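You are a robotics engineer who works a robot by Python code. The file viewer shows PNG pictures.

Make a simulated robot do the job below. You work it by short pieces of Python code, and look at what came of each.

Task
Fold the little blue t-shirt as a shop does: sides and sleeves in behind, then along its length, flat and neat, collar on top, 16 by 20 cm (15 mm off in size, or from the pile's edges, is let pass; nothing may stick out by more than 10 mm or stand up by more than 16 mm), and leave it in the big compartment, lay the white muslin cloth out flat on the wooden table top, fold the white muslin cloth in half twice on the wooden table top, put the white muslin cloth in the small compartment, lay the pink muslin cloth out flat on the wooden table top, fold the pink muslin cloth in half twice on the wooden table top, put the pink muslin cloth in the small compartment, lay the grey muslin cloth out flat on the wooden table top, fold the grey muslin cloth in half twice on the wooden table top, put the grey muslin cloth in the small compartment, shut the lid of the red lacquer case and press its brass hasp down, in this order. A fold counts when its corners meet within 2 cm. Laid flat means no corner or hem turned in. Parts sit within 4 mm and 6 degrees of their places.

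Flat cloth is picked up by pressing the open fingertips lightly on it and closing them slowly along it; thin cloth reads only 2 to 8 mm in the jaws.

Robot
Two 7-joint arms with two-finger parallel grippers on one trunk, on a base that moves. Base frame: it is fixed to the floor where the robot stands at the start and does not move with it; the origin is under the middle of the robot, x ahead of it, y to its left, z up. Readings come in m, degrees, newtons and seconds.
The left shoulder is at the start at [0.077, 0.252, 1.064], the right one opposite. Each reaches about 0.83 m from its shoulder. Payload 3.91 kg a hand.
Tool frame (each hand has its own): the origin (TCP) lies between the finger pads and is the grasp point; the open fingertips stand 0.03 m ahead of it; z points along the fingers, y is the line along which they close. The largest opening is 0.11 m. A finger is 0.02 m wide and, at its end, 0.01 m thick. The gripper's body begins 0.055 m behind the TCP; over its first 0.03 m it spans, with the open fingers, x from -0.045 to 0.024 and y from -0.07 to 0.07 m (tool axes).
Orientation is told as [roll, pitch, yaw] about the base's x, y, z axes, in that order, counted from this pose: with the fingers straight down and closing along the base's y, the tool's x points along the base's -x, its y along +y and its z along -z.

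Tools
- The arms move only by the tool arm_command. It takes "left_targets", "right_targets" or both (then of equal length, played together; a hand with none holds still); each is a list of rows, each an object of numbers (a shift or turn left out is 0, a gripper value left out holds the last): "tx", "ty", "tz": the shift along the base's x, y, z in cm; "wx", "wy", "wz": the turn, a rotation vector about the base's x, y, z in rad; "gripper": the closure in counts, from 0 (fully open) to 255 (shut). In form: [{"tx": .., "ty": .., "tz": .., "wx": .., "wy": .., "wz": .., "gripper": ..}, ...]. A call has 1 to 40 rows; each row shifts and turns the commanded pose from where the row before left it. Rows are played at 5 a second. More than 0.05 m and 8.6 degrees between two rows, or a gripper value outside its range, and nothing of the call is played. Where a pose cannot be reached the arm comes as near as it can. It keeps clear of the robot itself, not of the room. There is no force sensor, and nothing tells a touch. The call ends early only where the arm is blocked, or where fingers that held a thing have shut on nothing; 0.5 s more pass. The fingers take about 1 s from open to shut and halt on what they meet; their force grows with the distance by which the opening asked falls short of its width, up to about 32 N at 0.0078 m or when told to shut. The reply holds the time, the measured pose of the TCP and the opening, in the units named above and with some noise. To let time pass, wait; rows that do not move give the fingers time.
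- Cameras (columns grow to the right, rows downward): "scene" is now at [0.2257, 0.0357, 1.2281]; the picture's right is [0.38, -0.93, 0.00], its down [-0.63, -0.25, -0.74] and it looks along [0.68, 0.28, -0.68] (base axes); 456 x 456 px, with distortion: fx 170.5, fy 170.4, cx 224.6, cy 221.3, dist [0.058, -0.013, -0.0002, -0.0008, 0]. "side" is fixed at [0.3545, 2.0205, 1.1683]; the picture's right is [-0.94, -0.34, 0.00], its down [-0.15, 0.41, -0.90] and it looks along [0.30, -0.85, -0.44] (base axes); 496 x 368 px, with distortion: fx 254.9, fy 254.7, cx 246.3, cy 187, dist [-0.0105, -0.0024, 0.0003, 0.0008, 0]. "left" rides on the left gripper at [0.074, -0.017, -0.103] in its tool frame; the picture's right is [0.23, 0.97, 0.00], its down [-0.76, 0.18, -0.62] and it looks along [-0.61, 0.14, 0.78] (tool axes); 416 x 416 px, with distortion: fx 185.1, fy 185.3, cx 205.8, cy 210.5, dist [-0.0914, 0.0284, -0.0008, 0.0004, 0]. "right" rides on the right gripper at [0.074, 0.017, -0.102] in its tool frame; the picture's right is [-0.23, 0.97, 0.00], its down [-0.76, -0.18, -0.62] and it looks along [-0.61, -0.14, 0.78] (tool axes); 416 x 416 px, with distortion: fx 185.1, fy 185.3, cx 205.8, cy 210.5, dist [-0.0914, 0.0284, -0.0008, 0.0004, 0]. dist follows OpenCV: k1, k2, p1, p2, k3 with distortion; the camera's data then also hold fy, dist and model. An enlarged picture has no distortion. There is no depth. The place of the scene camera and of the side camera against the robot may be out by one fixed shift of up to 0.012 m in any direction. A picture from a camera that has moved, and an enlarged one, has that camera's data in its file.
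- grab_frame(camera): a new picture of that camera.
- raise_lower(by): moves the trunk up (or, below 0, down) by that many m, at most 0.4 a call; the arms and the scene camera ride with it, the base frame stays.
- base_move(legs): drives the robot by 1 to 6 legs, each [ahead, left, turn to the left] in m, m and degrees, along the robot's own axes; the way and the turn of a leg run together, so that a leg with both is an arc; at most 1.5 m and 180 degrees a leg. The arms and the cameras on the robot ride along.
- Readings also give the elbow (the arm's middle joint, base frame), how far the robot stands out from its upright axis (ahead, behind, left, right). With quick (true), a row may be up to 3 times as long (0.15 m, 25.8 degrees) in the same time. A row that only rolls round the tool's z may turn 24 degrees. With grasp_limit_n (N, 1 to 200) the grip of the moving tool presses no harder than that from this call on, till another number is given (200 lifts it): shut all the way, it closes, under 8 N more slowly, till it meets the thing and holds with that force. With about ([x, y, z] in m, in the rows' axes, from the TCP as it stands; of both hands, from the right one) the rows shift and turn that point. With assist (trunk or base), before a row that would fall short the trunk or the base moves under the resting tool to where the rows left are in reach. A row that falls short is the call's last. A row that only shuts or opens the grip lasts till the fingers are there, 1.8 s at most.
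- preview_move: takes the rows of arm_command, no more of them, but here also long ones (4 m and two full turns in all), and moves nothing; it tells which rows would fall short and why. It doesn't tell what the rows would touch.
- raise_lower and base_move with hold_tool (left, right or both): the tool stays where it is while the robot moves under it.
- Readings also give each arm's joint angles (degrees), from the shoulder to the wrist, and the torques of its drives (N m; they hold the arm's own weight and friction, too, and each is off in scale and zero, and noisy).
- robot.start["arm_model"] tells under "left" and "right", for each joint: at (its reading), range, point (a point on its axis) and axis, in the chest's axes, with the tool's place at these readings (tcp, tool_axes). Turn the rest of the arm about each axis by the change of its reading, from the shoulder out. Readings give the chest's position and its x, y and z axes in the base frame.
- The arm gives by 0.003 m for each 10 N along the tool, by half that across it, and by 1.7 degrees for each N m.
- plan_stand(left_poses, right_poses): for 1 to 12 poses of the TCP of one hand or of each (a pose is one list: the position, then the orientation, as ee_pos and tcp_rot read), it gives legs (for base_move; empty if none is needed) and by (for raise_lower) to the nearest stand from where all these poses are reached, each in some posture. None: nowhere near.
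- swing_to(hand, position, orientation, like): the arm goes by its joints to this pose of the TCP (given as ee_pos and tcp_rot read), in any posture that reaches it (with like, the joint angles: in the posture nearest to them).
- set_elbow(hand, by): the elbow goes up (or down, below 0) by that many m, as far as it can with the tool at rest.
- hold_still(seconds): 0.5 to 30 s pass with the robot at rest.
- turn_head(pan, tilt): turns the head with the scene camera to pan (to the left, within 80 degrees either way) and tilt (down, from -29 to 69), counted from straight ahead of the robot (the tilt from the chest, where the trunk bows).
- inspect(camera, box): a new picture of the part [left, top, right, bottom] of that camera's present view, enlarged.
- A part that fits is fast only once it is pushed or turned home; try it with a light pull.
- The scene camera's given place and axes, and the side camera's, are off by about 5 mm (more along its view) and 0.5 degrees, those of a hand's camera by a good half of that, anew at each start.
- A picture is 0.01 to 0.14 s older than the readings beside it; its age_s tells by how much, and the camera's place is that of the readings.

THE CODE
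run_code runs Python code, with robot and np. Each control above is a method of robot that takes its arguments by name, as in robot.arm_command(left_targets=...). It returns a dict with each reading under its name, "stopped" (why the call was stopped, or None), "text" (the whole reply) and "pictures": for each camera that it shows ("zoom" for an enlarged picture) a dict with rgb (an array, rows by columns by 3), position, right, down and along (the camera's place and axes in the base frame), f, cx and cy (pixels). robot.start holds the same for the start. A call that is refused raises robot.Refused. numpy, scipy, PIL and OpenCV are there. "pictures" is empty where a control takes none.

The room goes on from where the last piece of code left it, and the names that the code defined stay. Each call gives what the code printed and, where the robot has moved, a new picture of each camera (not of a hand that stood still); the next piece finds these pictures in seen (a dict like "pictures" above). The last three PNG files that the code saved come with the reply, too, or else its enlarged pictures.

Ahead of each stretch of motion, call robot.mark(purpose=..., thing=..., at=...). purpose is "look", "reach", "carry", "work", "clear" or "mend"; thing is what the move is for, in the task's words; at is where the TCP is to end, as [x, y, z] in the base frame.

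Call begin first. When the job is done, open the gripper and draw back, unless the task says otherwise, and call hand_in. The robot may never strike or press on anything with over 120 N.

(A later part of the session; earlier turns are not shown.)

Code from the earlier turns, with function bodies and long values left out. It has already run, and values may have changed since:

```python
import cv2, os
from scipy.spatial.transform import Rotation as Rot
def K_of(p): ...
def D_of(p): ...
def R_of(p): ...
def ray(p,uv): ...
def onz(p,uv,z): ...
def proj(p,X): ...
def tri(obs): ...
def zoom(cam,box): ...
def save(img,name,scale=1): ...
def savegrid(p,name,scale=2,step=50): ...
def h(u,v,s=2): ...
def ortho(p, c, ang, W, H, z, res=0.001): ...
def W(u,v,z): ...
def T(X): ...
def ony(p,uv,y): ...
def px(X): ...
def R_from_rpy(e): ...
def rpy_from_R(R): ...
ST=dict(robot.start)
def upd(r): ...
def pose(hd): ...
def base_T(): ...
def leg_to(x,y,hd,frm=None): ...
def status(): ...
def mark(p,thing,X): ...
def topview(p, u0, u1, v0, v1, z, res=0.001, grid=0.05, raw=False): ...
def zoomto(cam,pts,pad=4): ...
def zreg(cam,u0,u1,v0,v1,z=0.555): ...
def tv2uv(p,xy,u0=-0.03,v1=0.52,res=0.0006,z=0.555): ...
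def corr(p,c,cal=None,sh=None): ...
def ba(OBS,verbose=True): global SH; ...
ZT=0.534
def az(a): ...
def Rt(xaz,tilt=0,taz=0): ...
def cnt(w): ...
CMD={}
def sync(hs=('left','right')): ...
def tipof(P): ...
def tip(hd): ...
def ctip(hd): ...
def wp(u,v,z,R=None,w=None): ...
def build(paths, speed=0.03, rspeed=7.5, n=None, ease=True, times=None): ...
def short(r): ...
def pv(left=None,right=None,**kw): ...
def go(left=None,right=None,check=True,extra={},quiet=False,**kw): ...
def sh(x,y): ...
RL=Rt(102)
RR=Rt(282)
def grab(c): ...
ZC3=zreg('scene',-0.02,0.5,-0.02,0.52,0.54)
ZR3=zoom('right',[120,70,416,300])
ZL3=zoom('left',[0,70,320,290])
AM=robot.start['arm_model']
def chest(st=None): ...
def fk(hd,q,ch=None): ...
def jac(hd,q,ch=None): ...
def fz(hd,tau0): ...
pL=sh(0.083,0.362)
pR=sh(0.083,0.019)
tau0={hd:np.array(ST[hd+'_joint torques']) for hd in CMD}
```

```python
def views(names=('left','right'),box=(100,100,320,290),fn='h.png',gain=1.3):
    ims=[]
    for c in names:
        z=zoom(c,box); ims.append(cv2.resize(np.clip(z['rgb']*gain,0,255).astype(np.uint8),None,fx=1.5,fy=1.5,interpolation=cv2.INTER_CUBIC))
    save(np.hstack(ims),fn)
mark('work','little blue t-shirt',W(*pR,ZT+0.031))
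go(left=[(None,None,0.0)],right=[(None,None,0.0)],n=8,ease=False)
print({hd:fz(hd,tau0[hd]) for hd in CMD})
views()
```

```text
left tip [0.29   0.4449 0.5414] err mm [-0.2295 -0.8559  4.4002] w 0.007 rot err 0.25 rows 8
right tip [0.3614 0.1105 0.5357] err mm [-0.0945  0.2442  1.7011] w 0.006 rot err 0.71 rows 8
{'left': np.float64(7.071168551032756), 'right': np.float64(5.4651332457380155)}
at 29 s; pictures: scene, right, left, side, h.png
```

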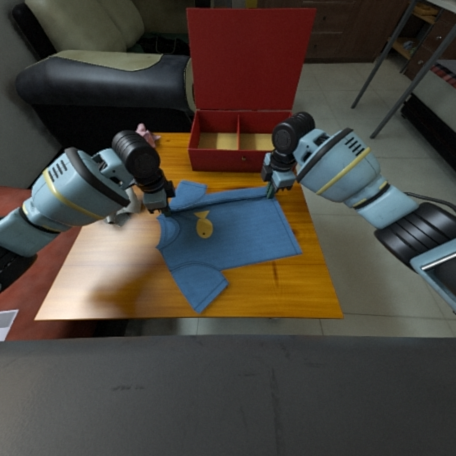

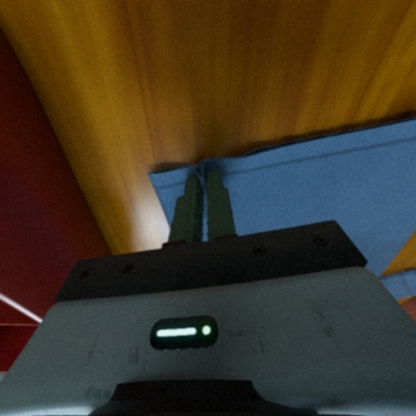

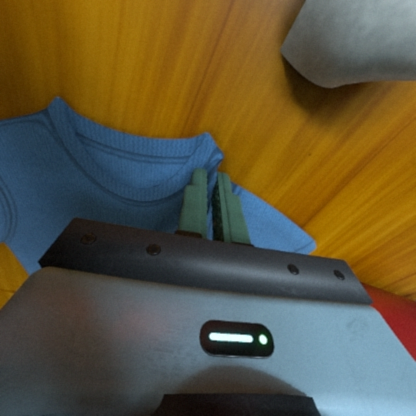

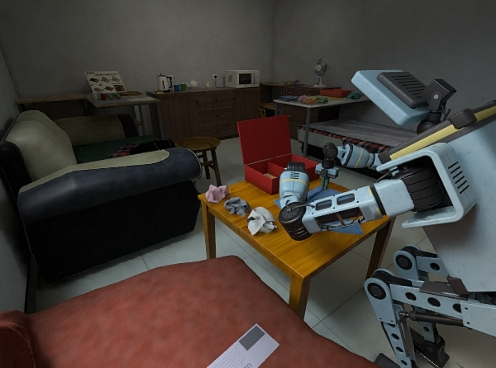

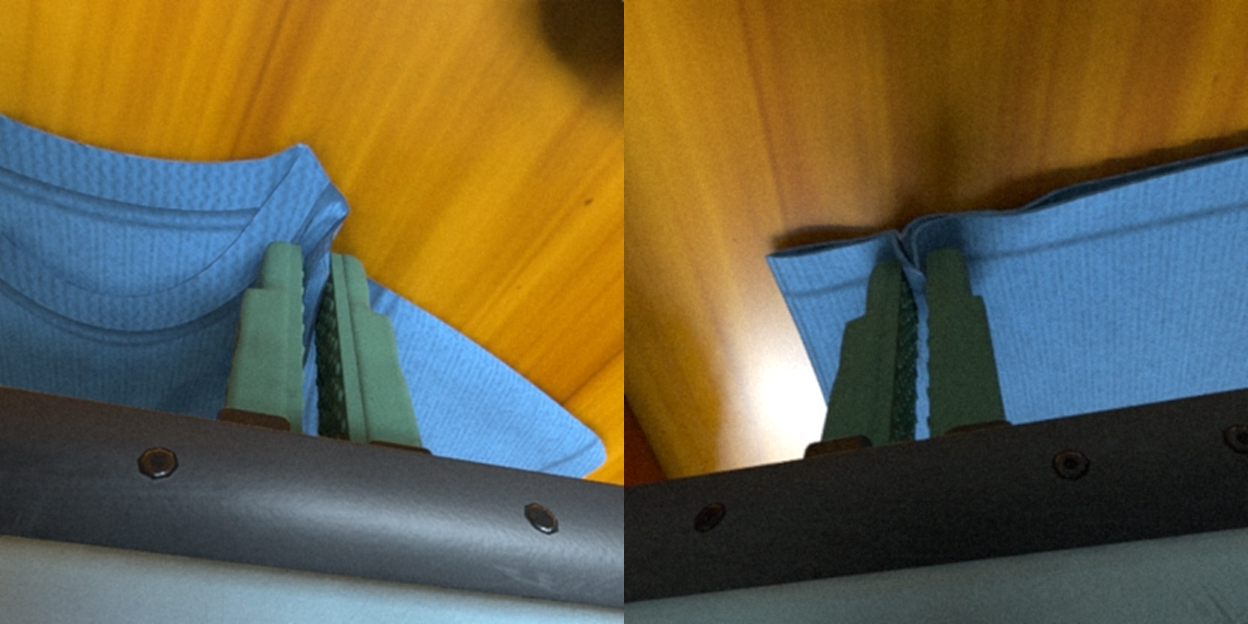

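```python
ZC4=zreg('scene',-0.02,0.5,-0.02,0.52,0.54)
save(topview(corr(ZC4,'scene'),-0.03,0.52,-0.03,0.52,0.539,0.0006),'a.png')
mark('carry','little blue t-shirt',W(*pR,ZT+0.22))
r=upd(robot.raise_lower(by=0.19)); sync(); status(); print(tip('left'),tip('right'))
views()
```

```text
t 31.9 stopped None base [ -0.2875   0.2524 -89.5   ] chest [-0.2263  0.2525  1.0744] travel [-0.327, 0.187]
left [0.2899 0.4449 0.7546] w 0.0039 q [84.2, 24.3, -49.5, 82.8, 52.2, -104.5, -37.4] elbow [0.045  0.6227 0.887 ]
right [0.3608 0.1102 0.7516] w 0.0034 q [91.4, 10.2, -47.0, 57.3, 44.4, -99.4, -70.3] elbow [ 0.0886 -0.0336  0.912 ]
[0.2898 0.4449 0.7246] [0.3609 0.1102 0.7216]
at 32 s; pictures: scene, right, left, side, a.png, h.png
```

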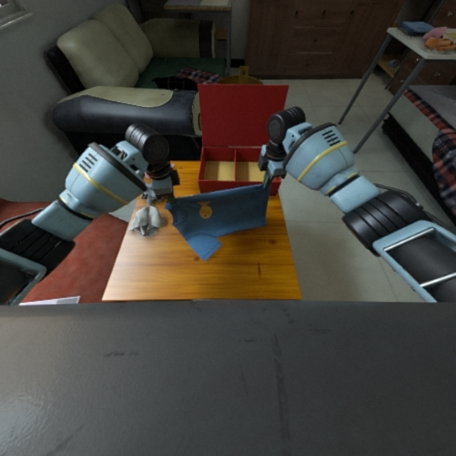

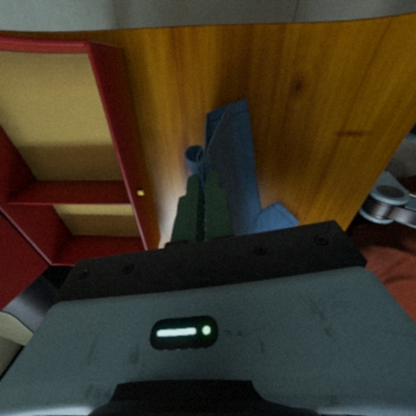

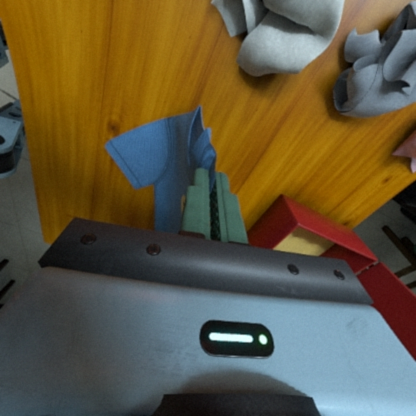

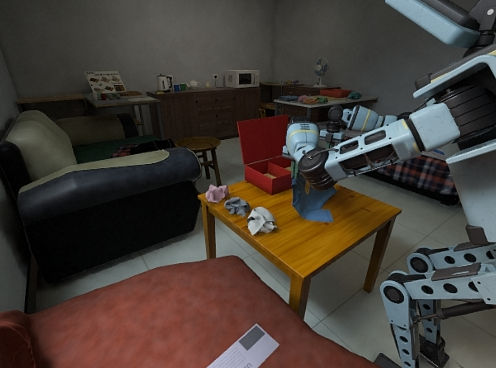

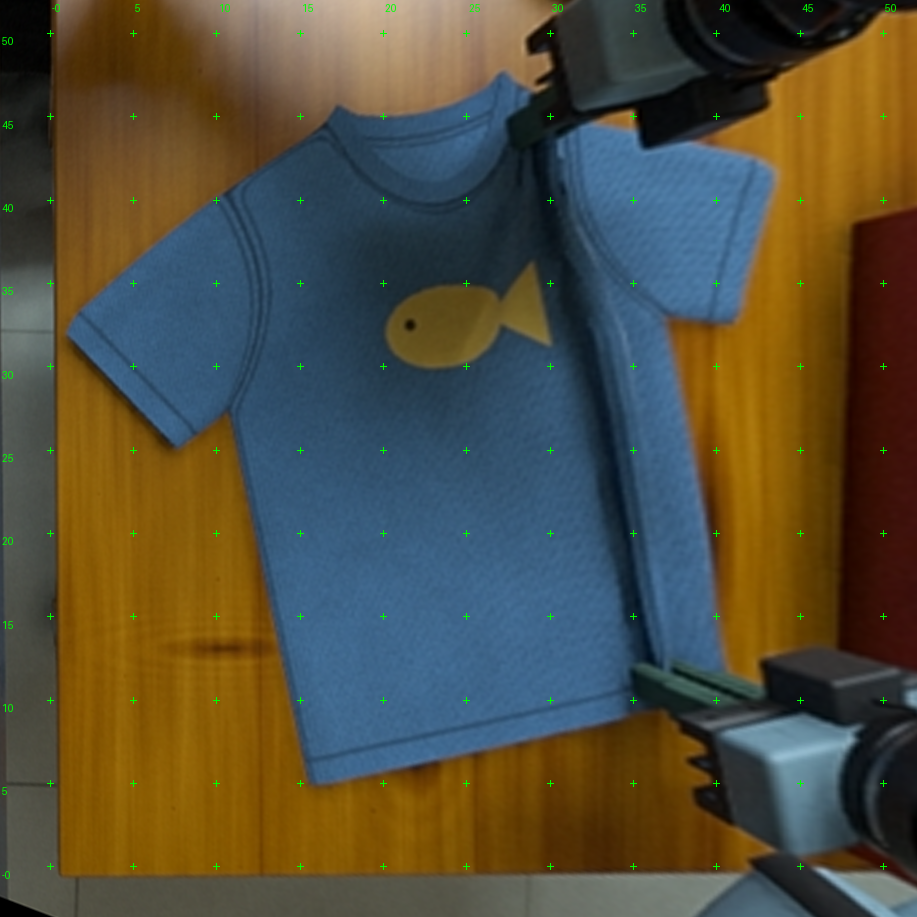

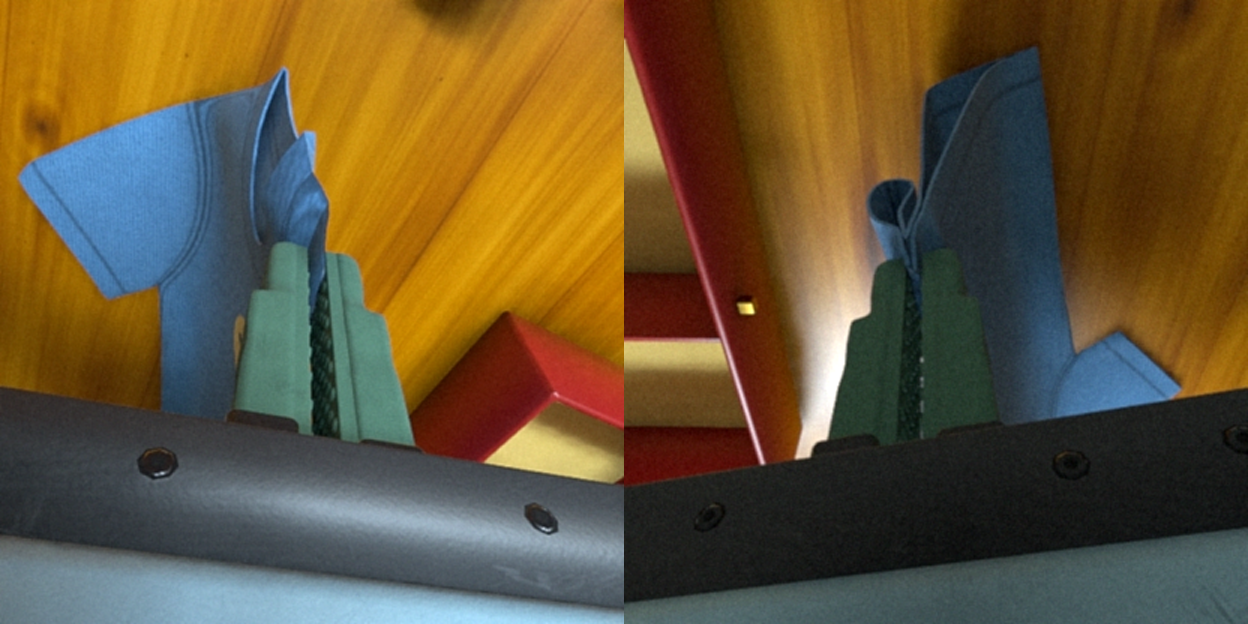

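```python
vR,vL=-0.004,0.339
RL1=Rt(90,20,0); RR1=Rt(270,20,0)
mark('carry','little blue t-shirt',W(0.41,vR,0.89))
go(left=[wp(0.335,0.41,0.82,Rt(98,10,0)),wp(0.415,vL,0.865,RL1)],right=[wp(0.385,0.0705,0.817,Rt(278,10,0)),wp(0.415,vR,0.861,RR1)],speed=0.018)
status(); views()
save(zoom('side',[250,110,400,250])['rgb'],'a.png',2)
```

```text
left tip [0.4151 0.3396 0.8656] err mm [0.0605 0.5513 0.6452] w 0.0039 rot err 0.2 rows 15
right tip [ 0.4151 -0.0044  0.8624] err mm [ 0.1285 -0.3797  1.3915] w 0.0034 rot err 0.37 rows 15
t 35.5 stopped None base [ -0.2875   0.2524 -89.5   ] chest [-0.2263  0.2526  1.074 ] travel [-0.327, 0.187]
left [0.4047 0.3396 0.8938] w 0.0039 q [106.1, 8.1, -56.5, 63.6, 46.3, -94.2, -47.8] elbow [0.1127 0.5307 0.987 ]
right [ 0.4049 -0.0043  0.8906] w 0.0034 q [95.6, 24.9, -38.0, 74.1, 42.0, -99.4, -64.5] elbow [ 0.0822 -0.1198  0.9459]
at 36 s; pictures: scene, right, left, side, h.png, a.png
```

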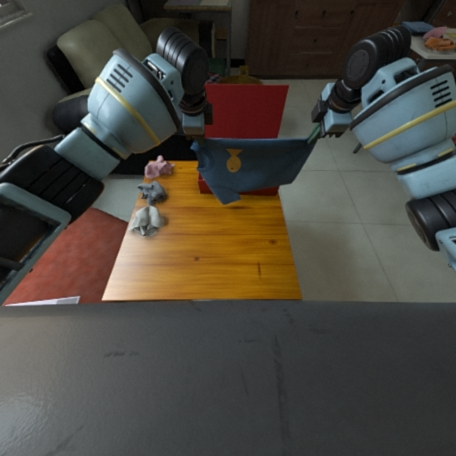

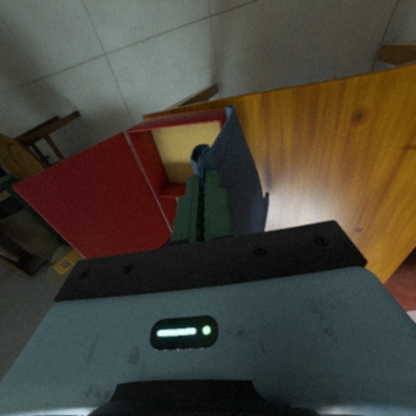

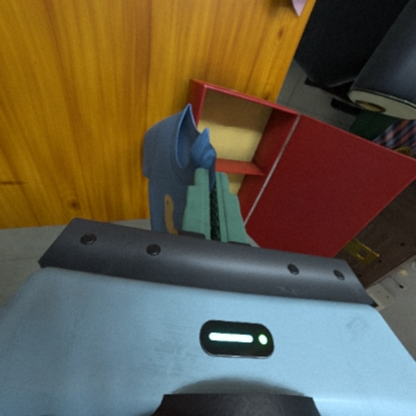

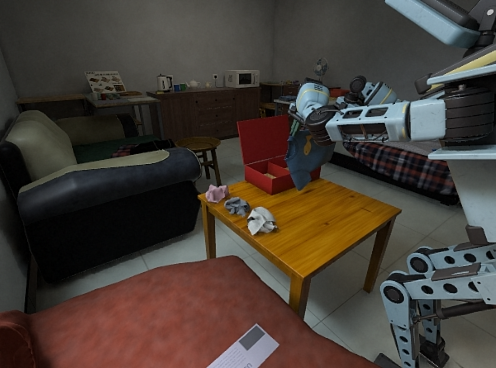

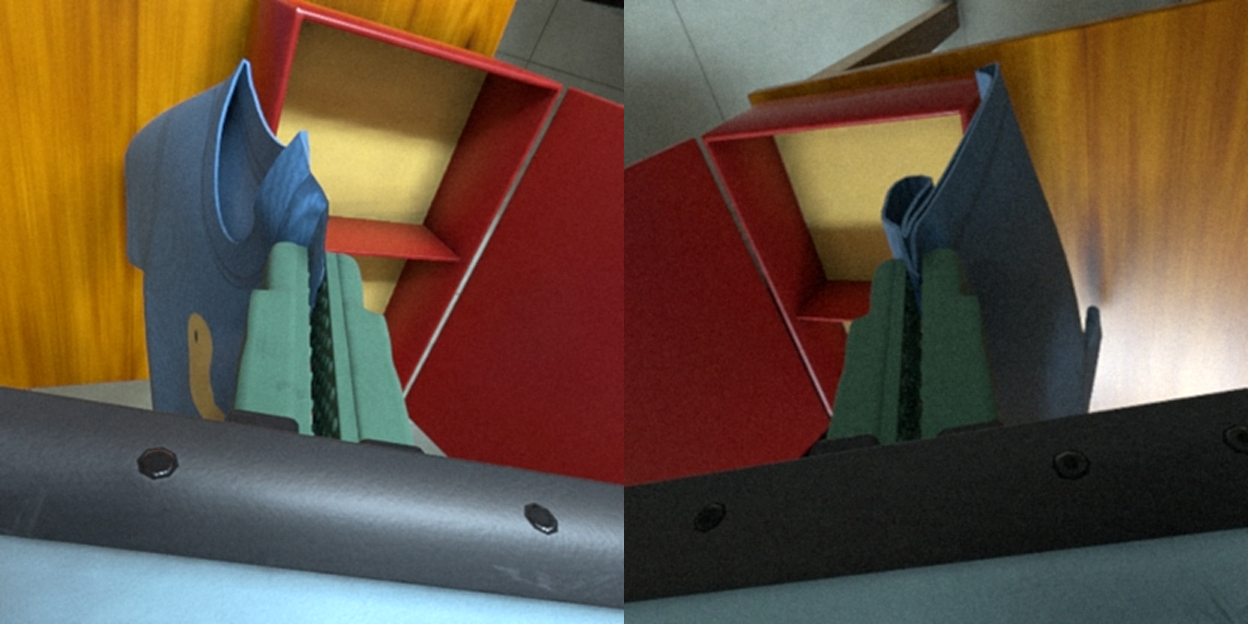

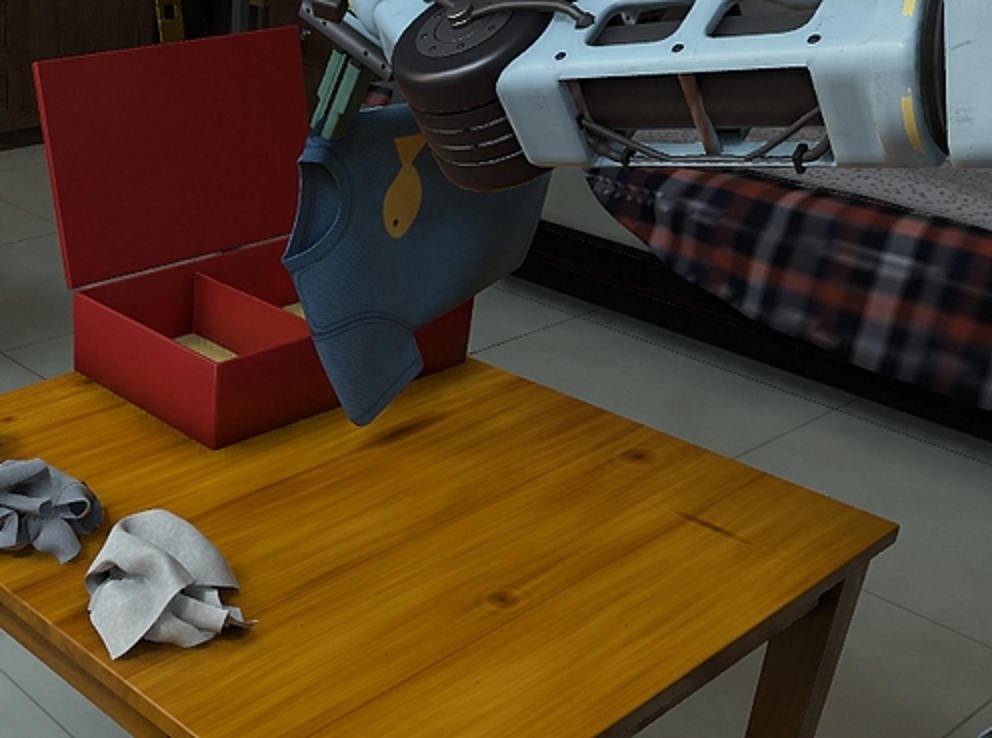

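```python
pts=[(0.385,0.843,22),(0.32,0.80,26),(0.21,0.705,35),(0.135,0.62,42),(0.095,0.572,45),(0.072,0.552,45)]
Lw=[wp(u,vL,z,Rt(90,t,0)) for u,z,t in pts]; Rw=[wp(u,vR,z-0.005,Rt(270,t,0)) for u,z,t in pts]
mark('work','little blue t-shirt',W(0.051,vR,0.568))
go(left=Lw,right=Rw,speed=0.018)
status(); views()
ZC5=zreg('scene',-0.02,0.5,-0.06,0.46,0.54)
save(topview(corr(ZC5,'scene'),-0.03,0.52,-0.08,0.47,0.540,0.0006),'a.png')
```

```text
left tip [0.0717 0.3394 0.5536] err mm [-0.2876  0.4497  1.5868] w 0.0036 rot err 0.1 rows 28
right tip [ 0.0725 -0.0038  0.5477] err mm [0.5397 0.1812 0.7498] w 0.0031 rot err 0.17 rows 28
t 42.2 stopped None base [ -0.2875   0.2524 -89.5   ] chest [-0.2263  0.2525  1.0744] travel [-0.327, 0.187]
left [0.0505 0.3395 0.5748] w 0.0036 q [53.9, 28.8, -92.5, 111.2, -24.6, -83.5, 4.7] elbow [-0.101   0.6396  0.7789]
right [ 0.0514 -0.0037  0.569 ] w 0.0031 q [12.6, 45.0, -41.0, 118.1, -28.1, -51.3, -15.9] elbow [-0.267  -0.2217  0.8209]
at 42 s; pictures: scene, right, left, side, h.png, a.png
```

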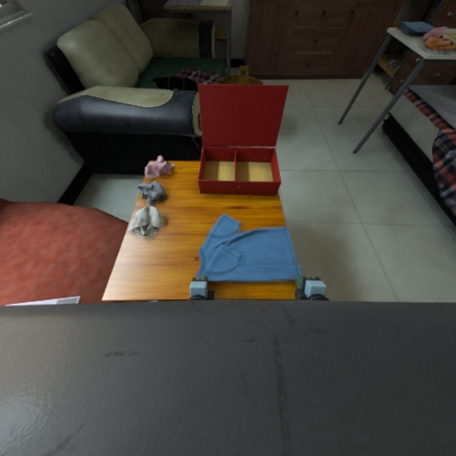

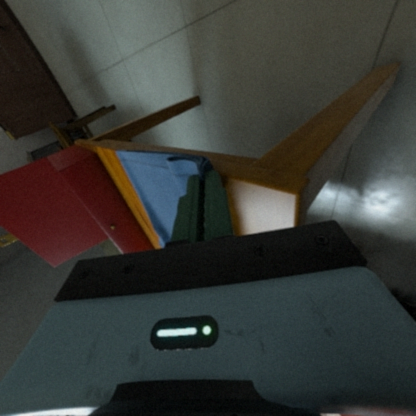

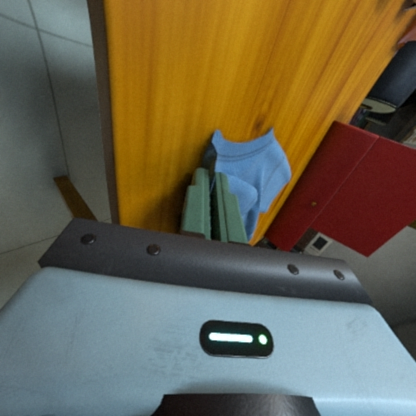

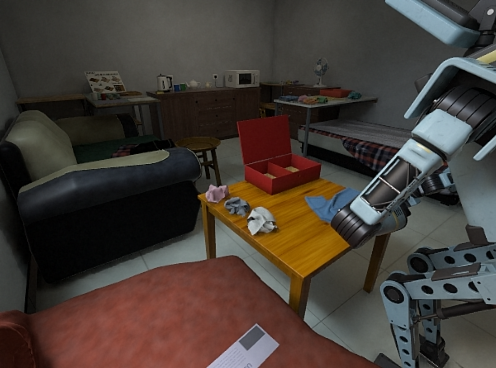

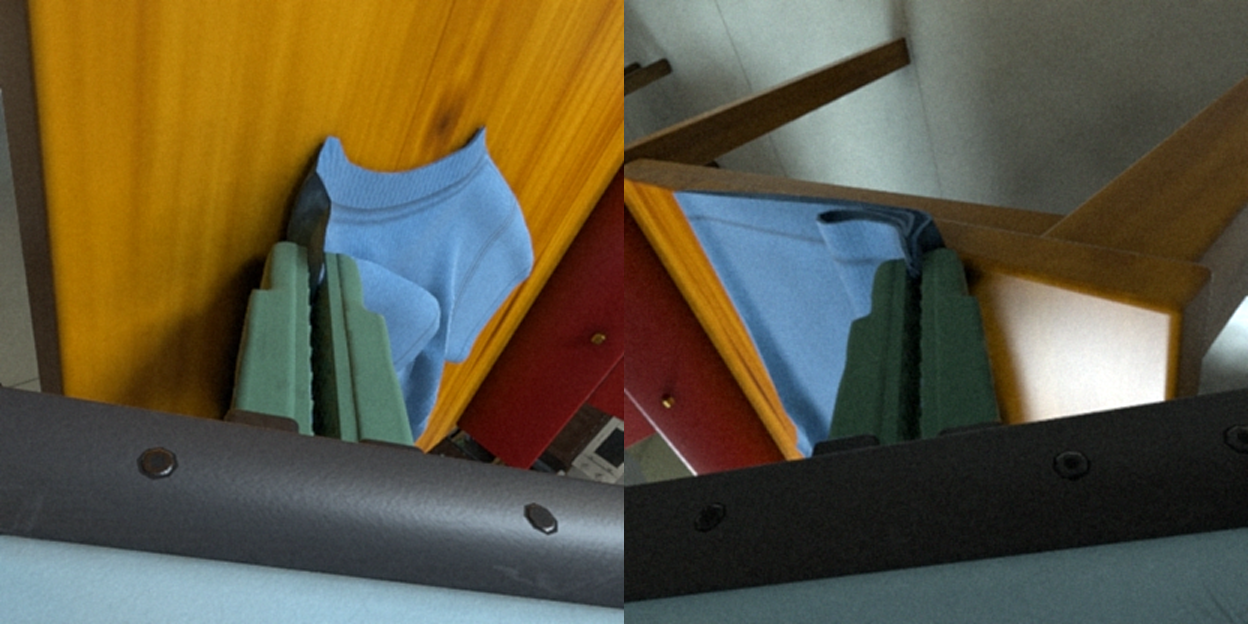

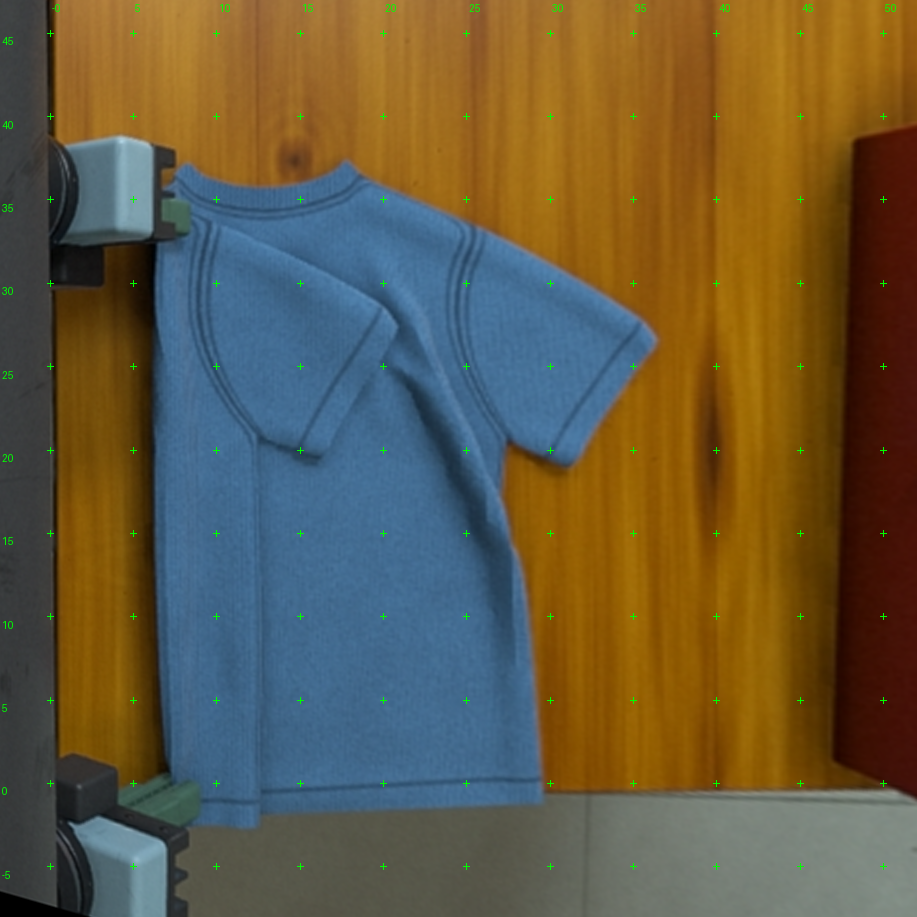

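```python
go(left=[wp(0.062,vL-0.012,0.551)],right=[wp(0.046,vR-0.0115,0.546)],speed=0.012)
mark('clear','little blue t-shirt',W(0.0,vR,0.62))
go(left=[wp(0.068,vL-0.012,0.557,None,0.024)],right=[wp(0.052,vR-0.0115,0.552,None,0.024)],n=3,ease=False)
go(left=[wp(0.04,vL-0.012,0.562),wp(0.025,vL-0.012,0.61)],right=[wp(0.024,vR-0.0115,0.557),wp(0.01,vR-0.0115,0.605)],speed=0.018)
views()
ZC6=zreg('scene',-0.02,0.5,-0.06,0.46,0.54)
save(topview(corr(ZC6,'scene'),-0.03,0.52,-0.08,0.47,0.540,0.0006),'a.png')
```

```text
left tip [0.0618 0.328  0.5525] err mm [-0.1665  0.9977  1.4868] w 0.0036 rot err 0.1 rows 4
right tip [ 0.0459 -0.0152  0.5468] err mm [-0.1206  0.3066  0.8498] w 0.0031 rot err 0.14 rows 4
left tip [0.0684 0.3278 0.5586] err mm [0.3766 0.8014 1.5868] w 0.0237 rot err 0.1 rows 3
right tip [ 0.0521 -0.0153  0.5541] err mm [0.0717 0.1837 2.0982] w 0.0239 rot err 0.3 rows 3
left tip [0.0246 0.3278 0.6114] err mm [-0.3948  0.8273  1.3868] w 0.0237 rot err 0.14 rows 6
right tip [ 0.01   -0.0158  0.6062] err mm [ 0.0297 -0.2835  1.161 ] w 0.0244 rot err 0.25 rows 6
at 46 s; pictures: scene, right, left, side, h.png, a.png
```

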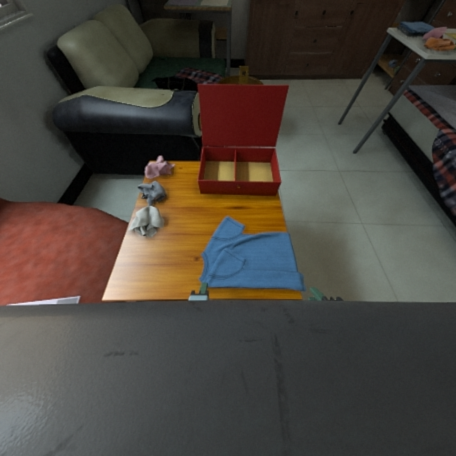

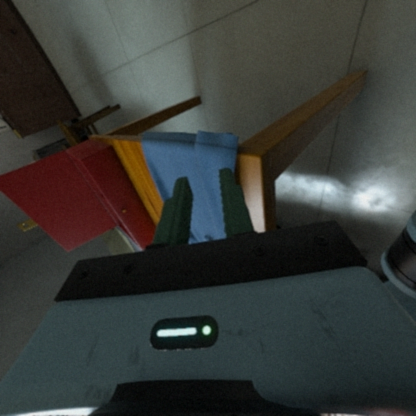

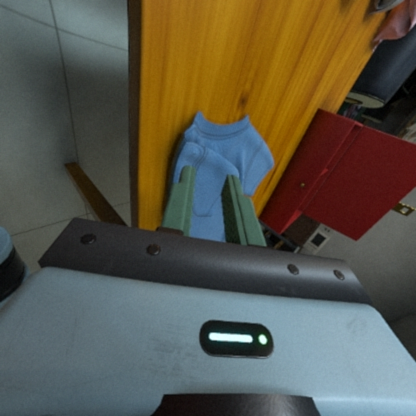

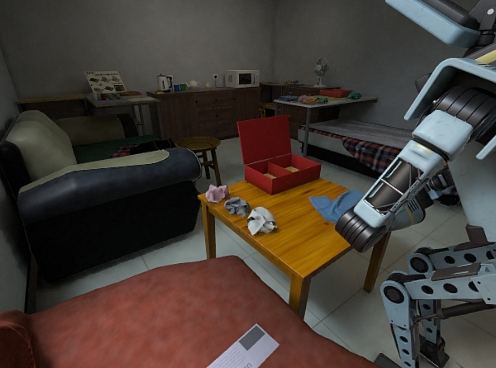

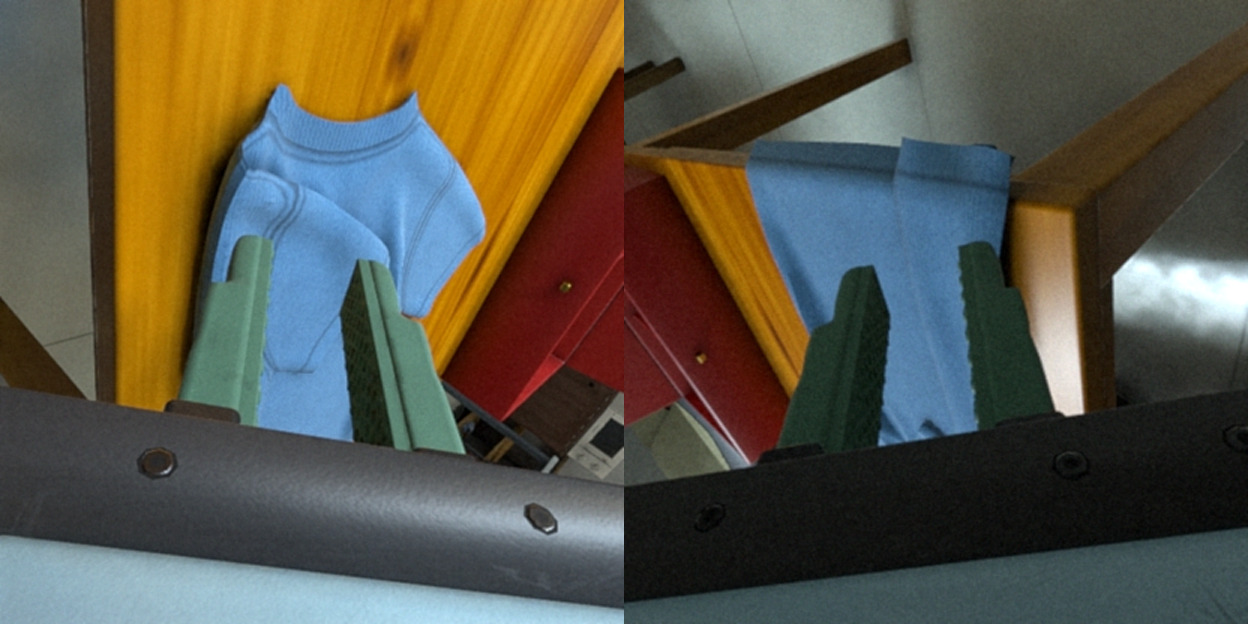

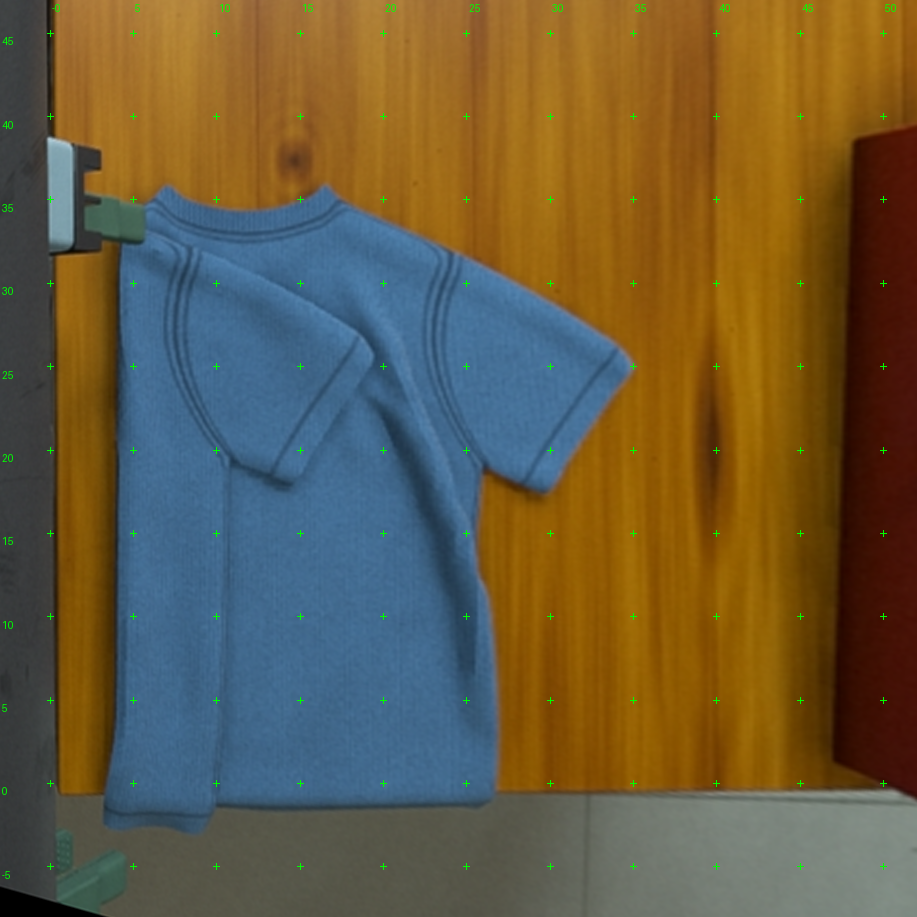

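```python
gL=np.array([0.319,0.241]); gR=np.array([0.244,0.013])
mark('reach','little blue t-shirt',W(*gL,0.57))
go(left=[wp(0.15,0.29,0.68,Rt(90,25,0),0.032),wp(*gL,0.69,Rt(90),0.032)],right=[wp(0.11,0.0,0.675,Rt(270,25,0),0.032),wp(*gR,0.685,Rt(270),0.032)],speed=0.035)
r=upd(robot.raise_lower(by=-0.11)); sync(); status(); print(ST['chest axes'],tip('left'),tip('right'))
ZR=zoom('right',[100,70,330,260]); ZL=zoom('left',[80,70,320,260])
a=topview(corr(ZR,'right'),0.12,0.37,-0.06,0.14,0.535,0.0005); b=topview(corr(ZL,'left'),0.17,0.42,0.15,0.35,0.541,0.0005)
save(np.hstack([a,b]),'a.png')
ZC=zreg('scene',-0.02,0.42,-0.06,0.40,0.54)
save(topview(corr(ZC,'scene'),-0.03,0.42,-0.08,0.42,0.540,0.0006),'b.png')
```

```text
left tip [0.3185 0.2412 0.6913] err mm [-0.4691  0.212   1.3002] w 0.0328 rot err 0.24 rows 11
right tip [0.2443 0.0131 0.6858] err mm [0.3263 0.1372 0.8002] w 0.0304 rot err 0.3 rows 11
t 50.9 stopped None base [ -0.2876   0.2524 -89.5   ] chest [-0.2054  0.2528  0.9708] travel [-0.217, 0.297]
left [0.3192 0.2421 0.6122] w 0.0328 q [89.8, -9.2, -44.1, 55.3, 28.8, -99.7, -48.5] elbow [0.0775 0.4332 0.7749]
right [0.2439 0.0128 0.6066] w 0.0304 q [72.8, 33.5, -39.4, 99.4, 47.6, -105.0, -50.1] elbow [-0.002  -0.1643  0.735 ]
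[[0.6677, -0.4191, -0.6152], [0.5316, 0.847, 0.0], [0.5211, -0.3271, 0.7884]] [0.3193 0.2421 0.5822] [0.244  0.0129 0.5766]
at 51 s; pictures: scene, right, left, side, a.png, b.png
```

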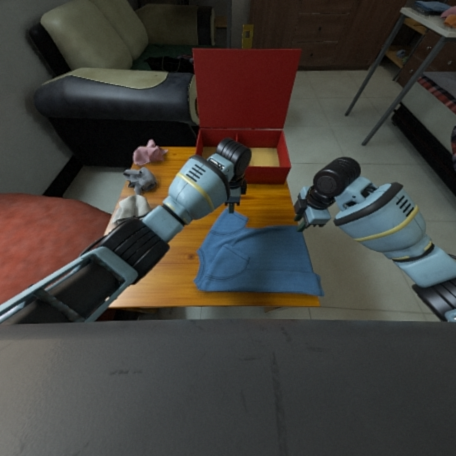

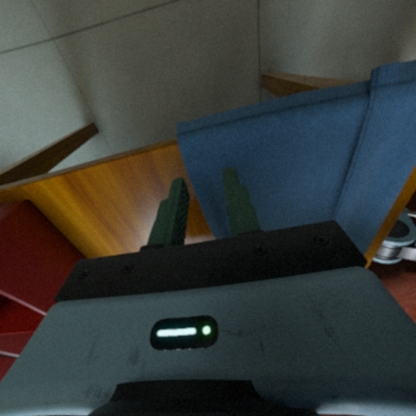

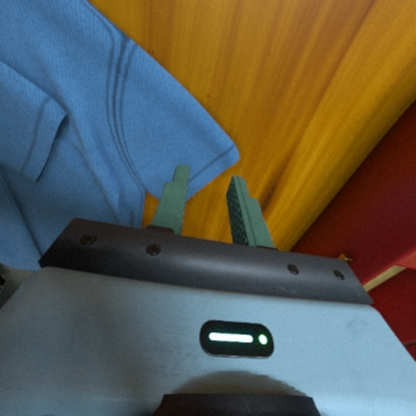

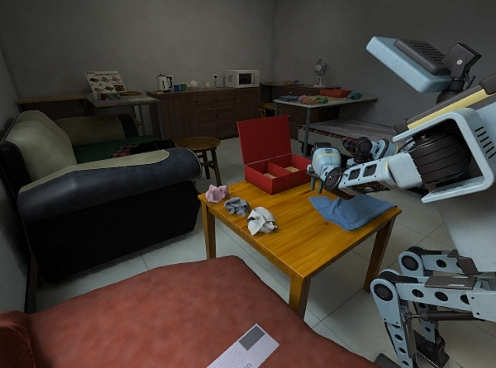

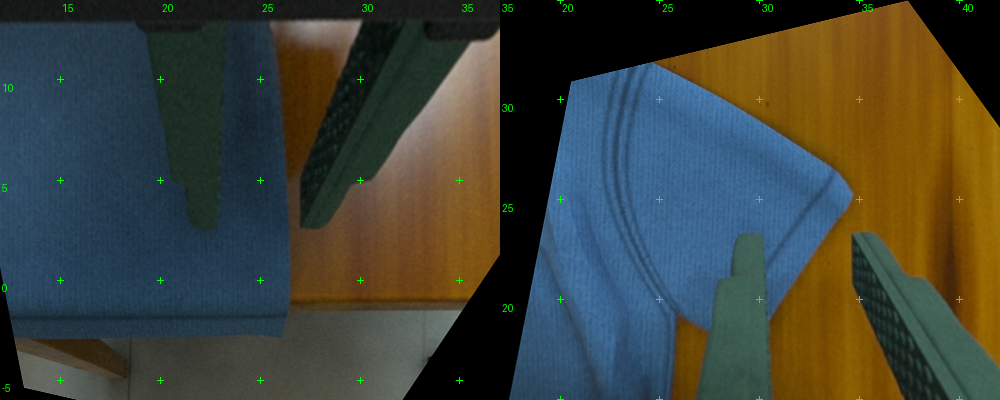

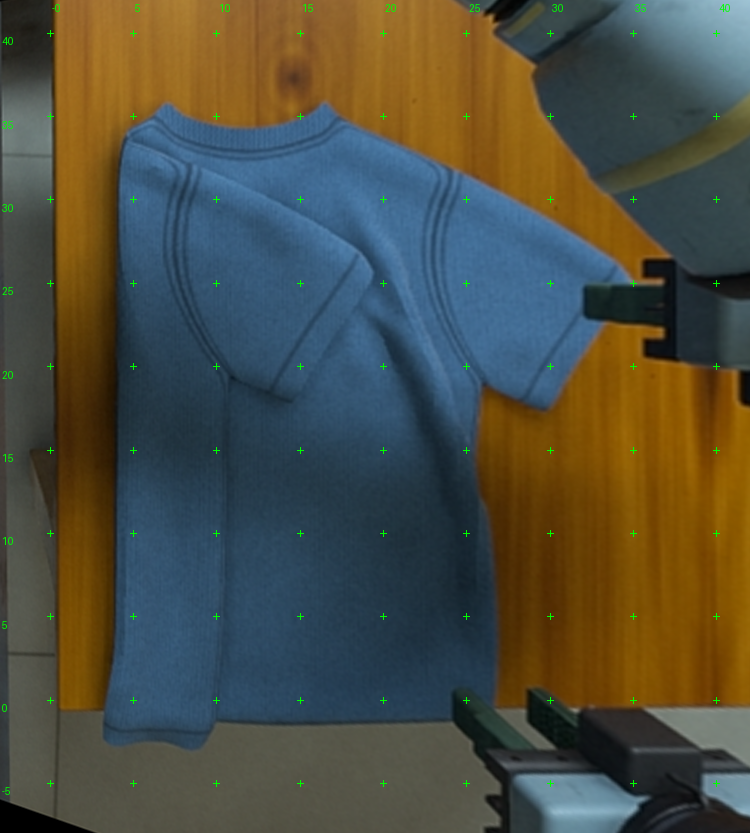

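```python
gL=np.array([0.317,0.243]); gR=np.array([0.243,0.010])
def press(targets,want=0.0028,zmin=0.528):
    # targets: hand -> (u,v,z_expected_contact); goes down, then adds depth once if the arm shows no give
    go(**{hd:[wp(t[0],t[1],t[2]+0.012),wp(t[0],t[1],t[2]-want)] for hd,t in targets.items()},speed=0.016)
    for it in range(3):
        need={}
        for hd in targets:
            e=tip(hd)[2]-ctip(hd)[2]
            if e<want-0.0011:
                c=ctip(hd); need[hd]=[wp(c[0],c[1],max(zmin,c[2]-max(0.002,want-max(e,0))))]
        if not need: break
        go(**need,n=1)
def pinch(hands,n=4):
    mv={hd:[(None,None,0.0)] for hd in hands}
    go(**mv,n=n,ease=False)
press({'left':(*gL,0.541),'right':(*gR,0.536)})
mark('work','little blue t-shirt',W(*gL,0.57))
pinch(['left','right'],5)
views()
ZC=zreg('scene',-0.02,0.42,-0.06,0.40,0.54)
save(topview(corr(ZC,'scene'),-0.03,0.42,-0.08,0.42,0.540,0.0006),'b.png')
```

```text
left tip [0.3168 0.2418 0.5404] err mm [-0.1842 -1.1727  2.2008] w 0.032 rot err 0.1 rows 5
right tip [0.243  0.0102 0.5362] err mm [0.0044 0.2495 3.    ] w 0.0304 rot err 0.3 rows 5
left tip [0.3166 0.2419 0.5404] err mm [-0.375  -1.0913  2.2004] w 0.0021 rot err 0.32 rows 5
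right tip [0.2434 0.0102 0.5362] err mm [0.397  0.2448 3.    ] w 0.006 rot err 0.37 rows 5
at 59 s; pictures: scene, right, left, side, h.png, b.png
```

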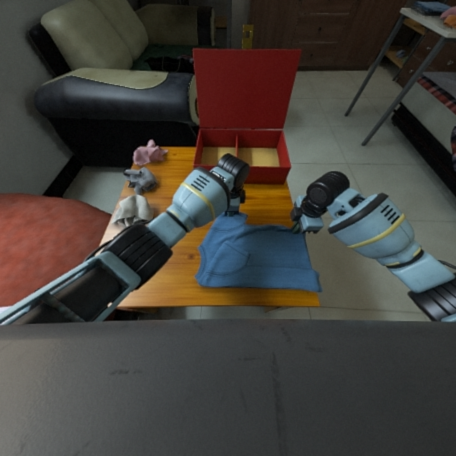

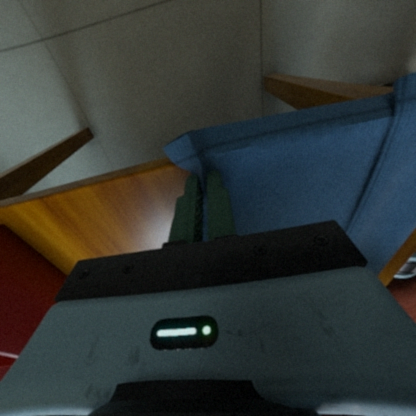

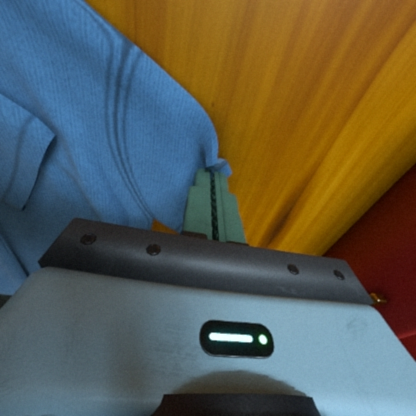

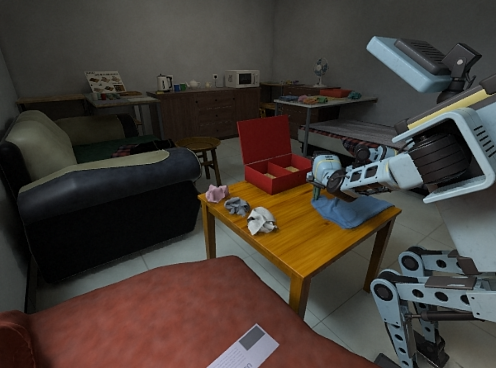

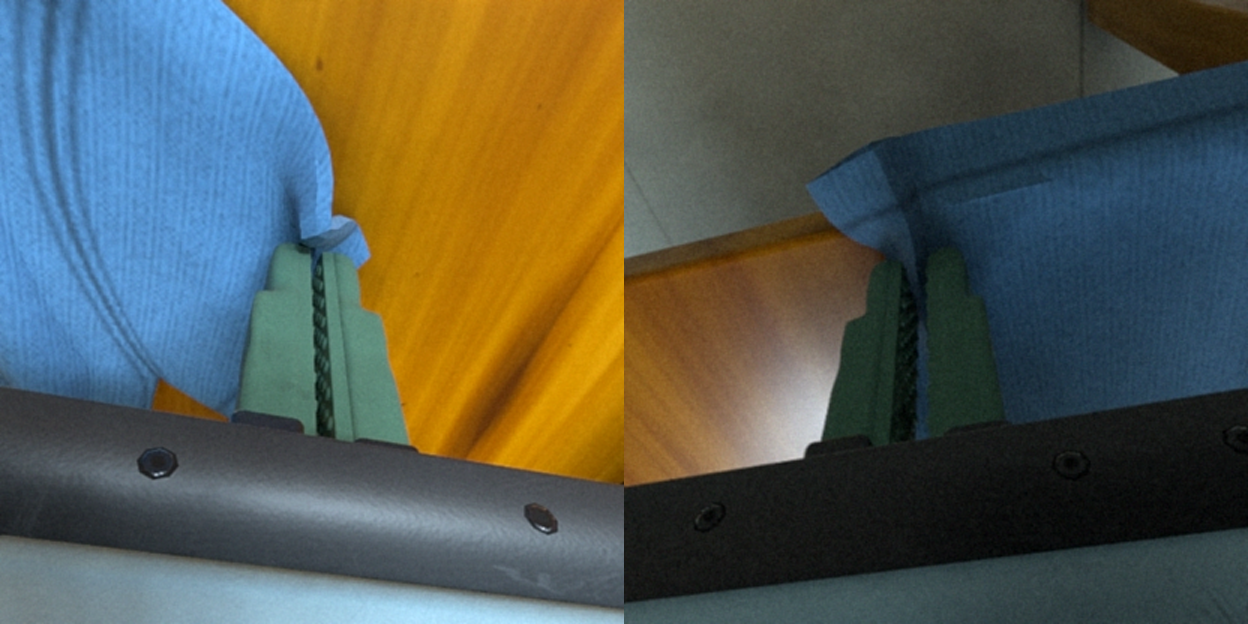

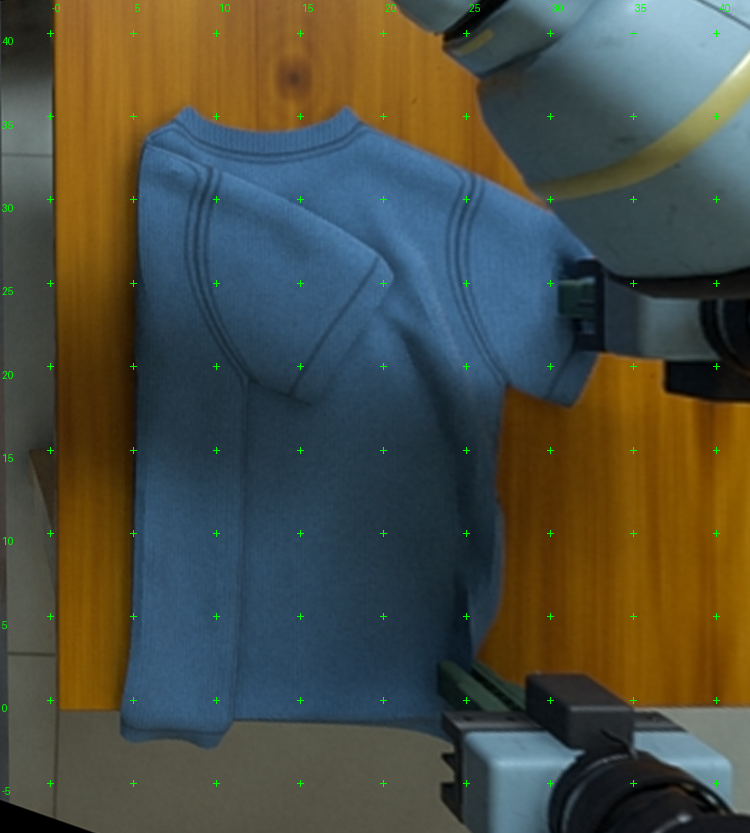

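```python
mark('work','little blue t-shirt',W(0.10,0.245,0.575))
go(left=[wp(0.308,0.244,0.585,Rt(90,5,0)),wp(0.272,0.246,0.63,Rt(90,14,0)),wp(0.215,0.247,0.652,Rt(90,24,0))],
   right=[wp(0.241,0.010,0.549,Rt(270,6,0)),wp(0.232,0.010,0.562,Rt(270,16,0)),wp(0.217,0.010,0.570,Rt(270,27,0))],speed=0.018)
views()
ZC=zreg('scene',-0.02,0.42,-0.06,0.40,0.54)
save(topview(corr(ZC,'scene'),-0.03,0.42,-0.08,0.42,0.540,0.0006),'b.png')
```

```text
left tip [0.214  0.2462 0.6508] err mm [-0.9547 -0.7581 -1.1905] w 0.0018 rot err 0.58 rows 11
right tip [0.2177 0.0098 0.5696] err mm [ 0.6624 -0.1575 -0.3776] w 0.0034 rot err 0.2 rows 11
at 63 s; pictures: scene, right, left, side, h.png, b.png
```

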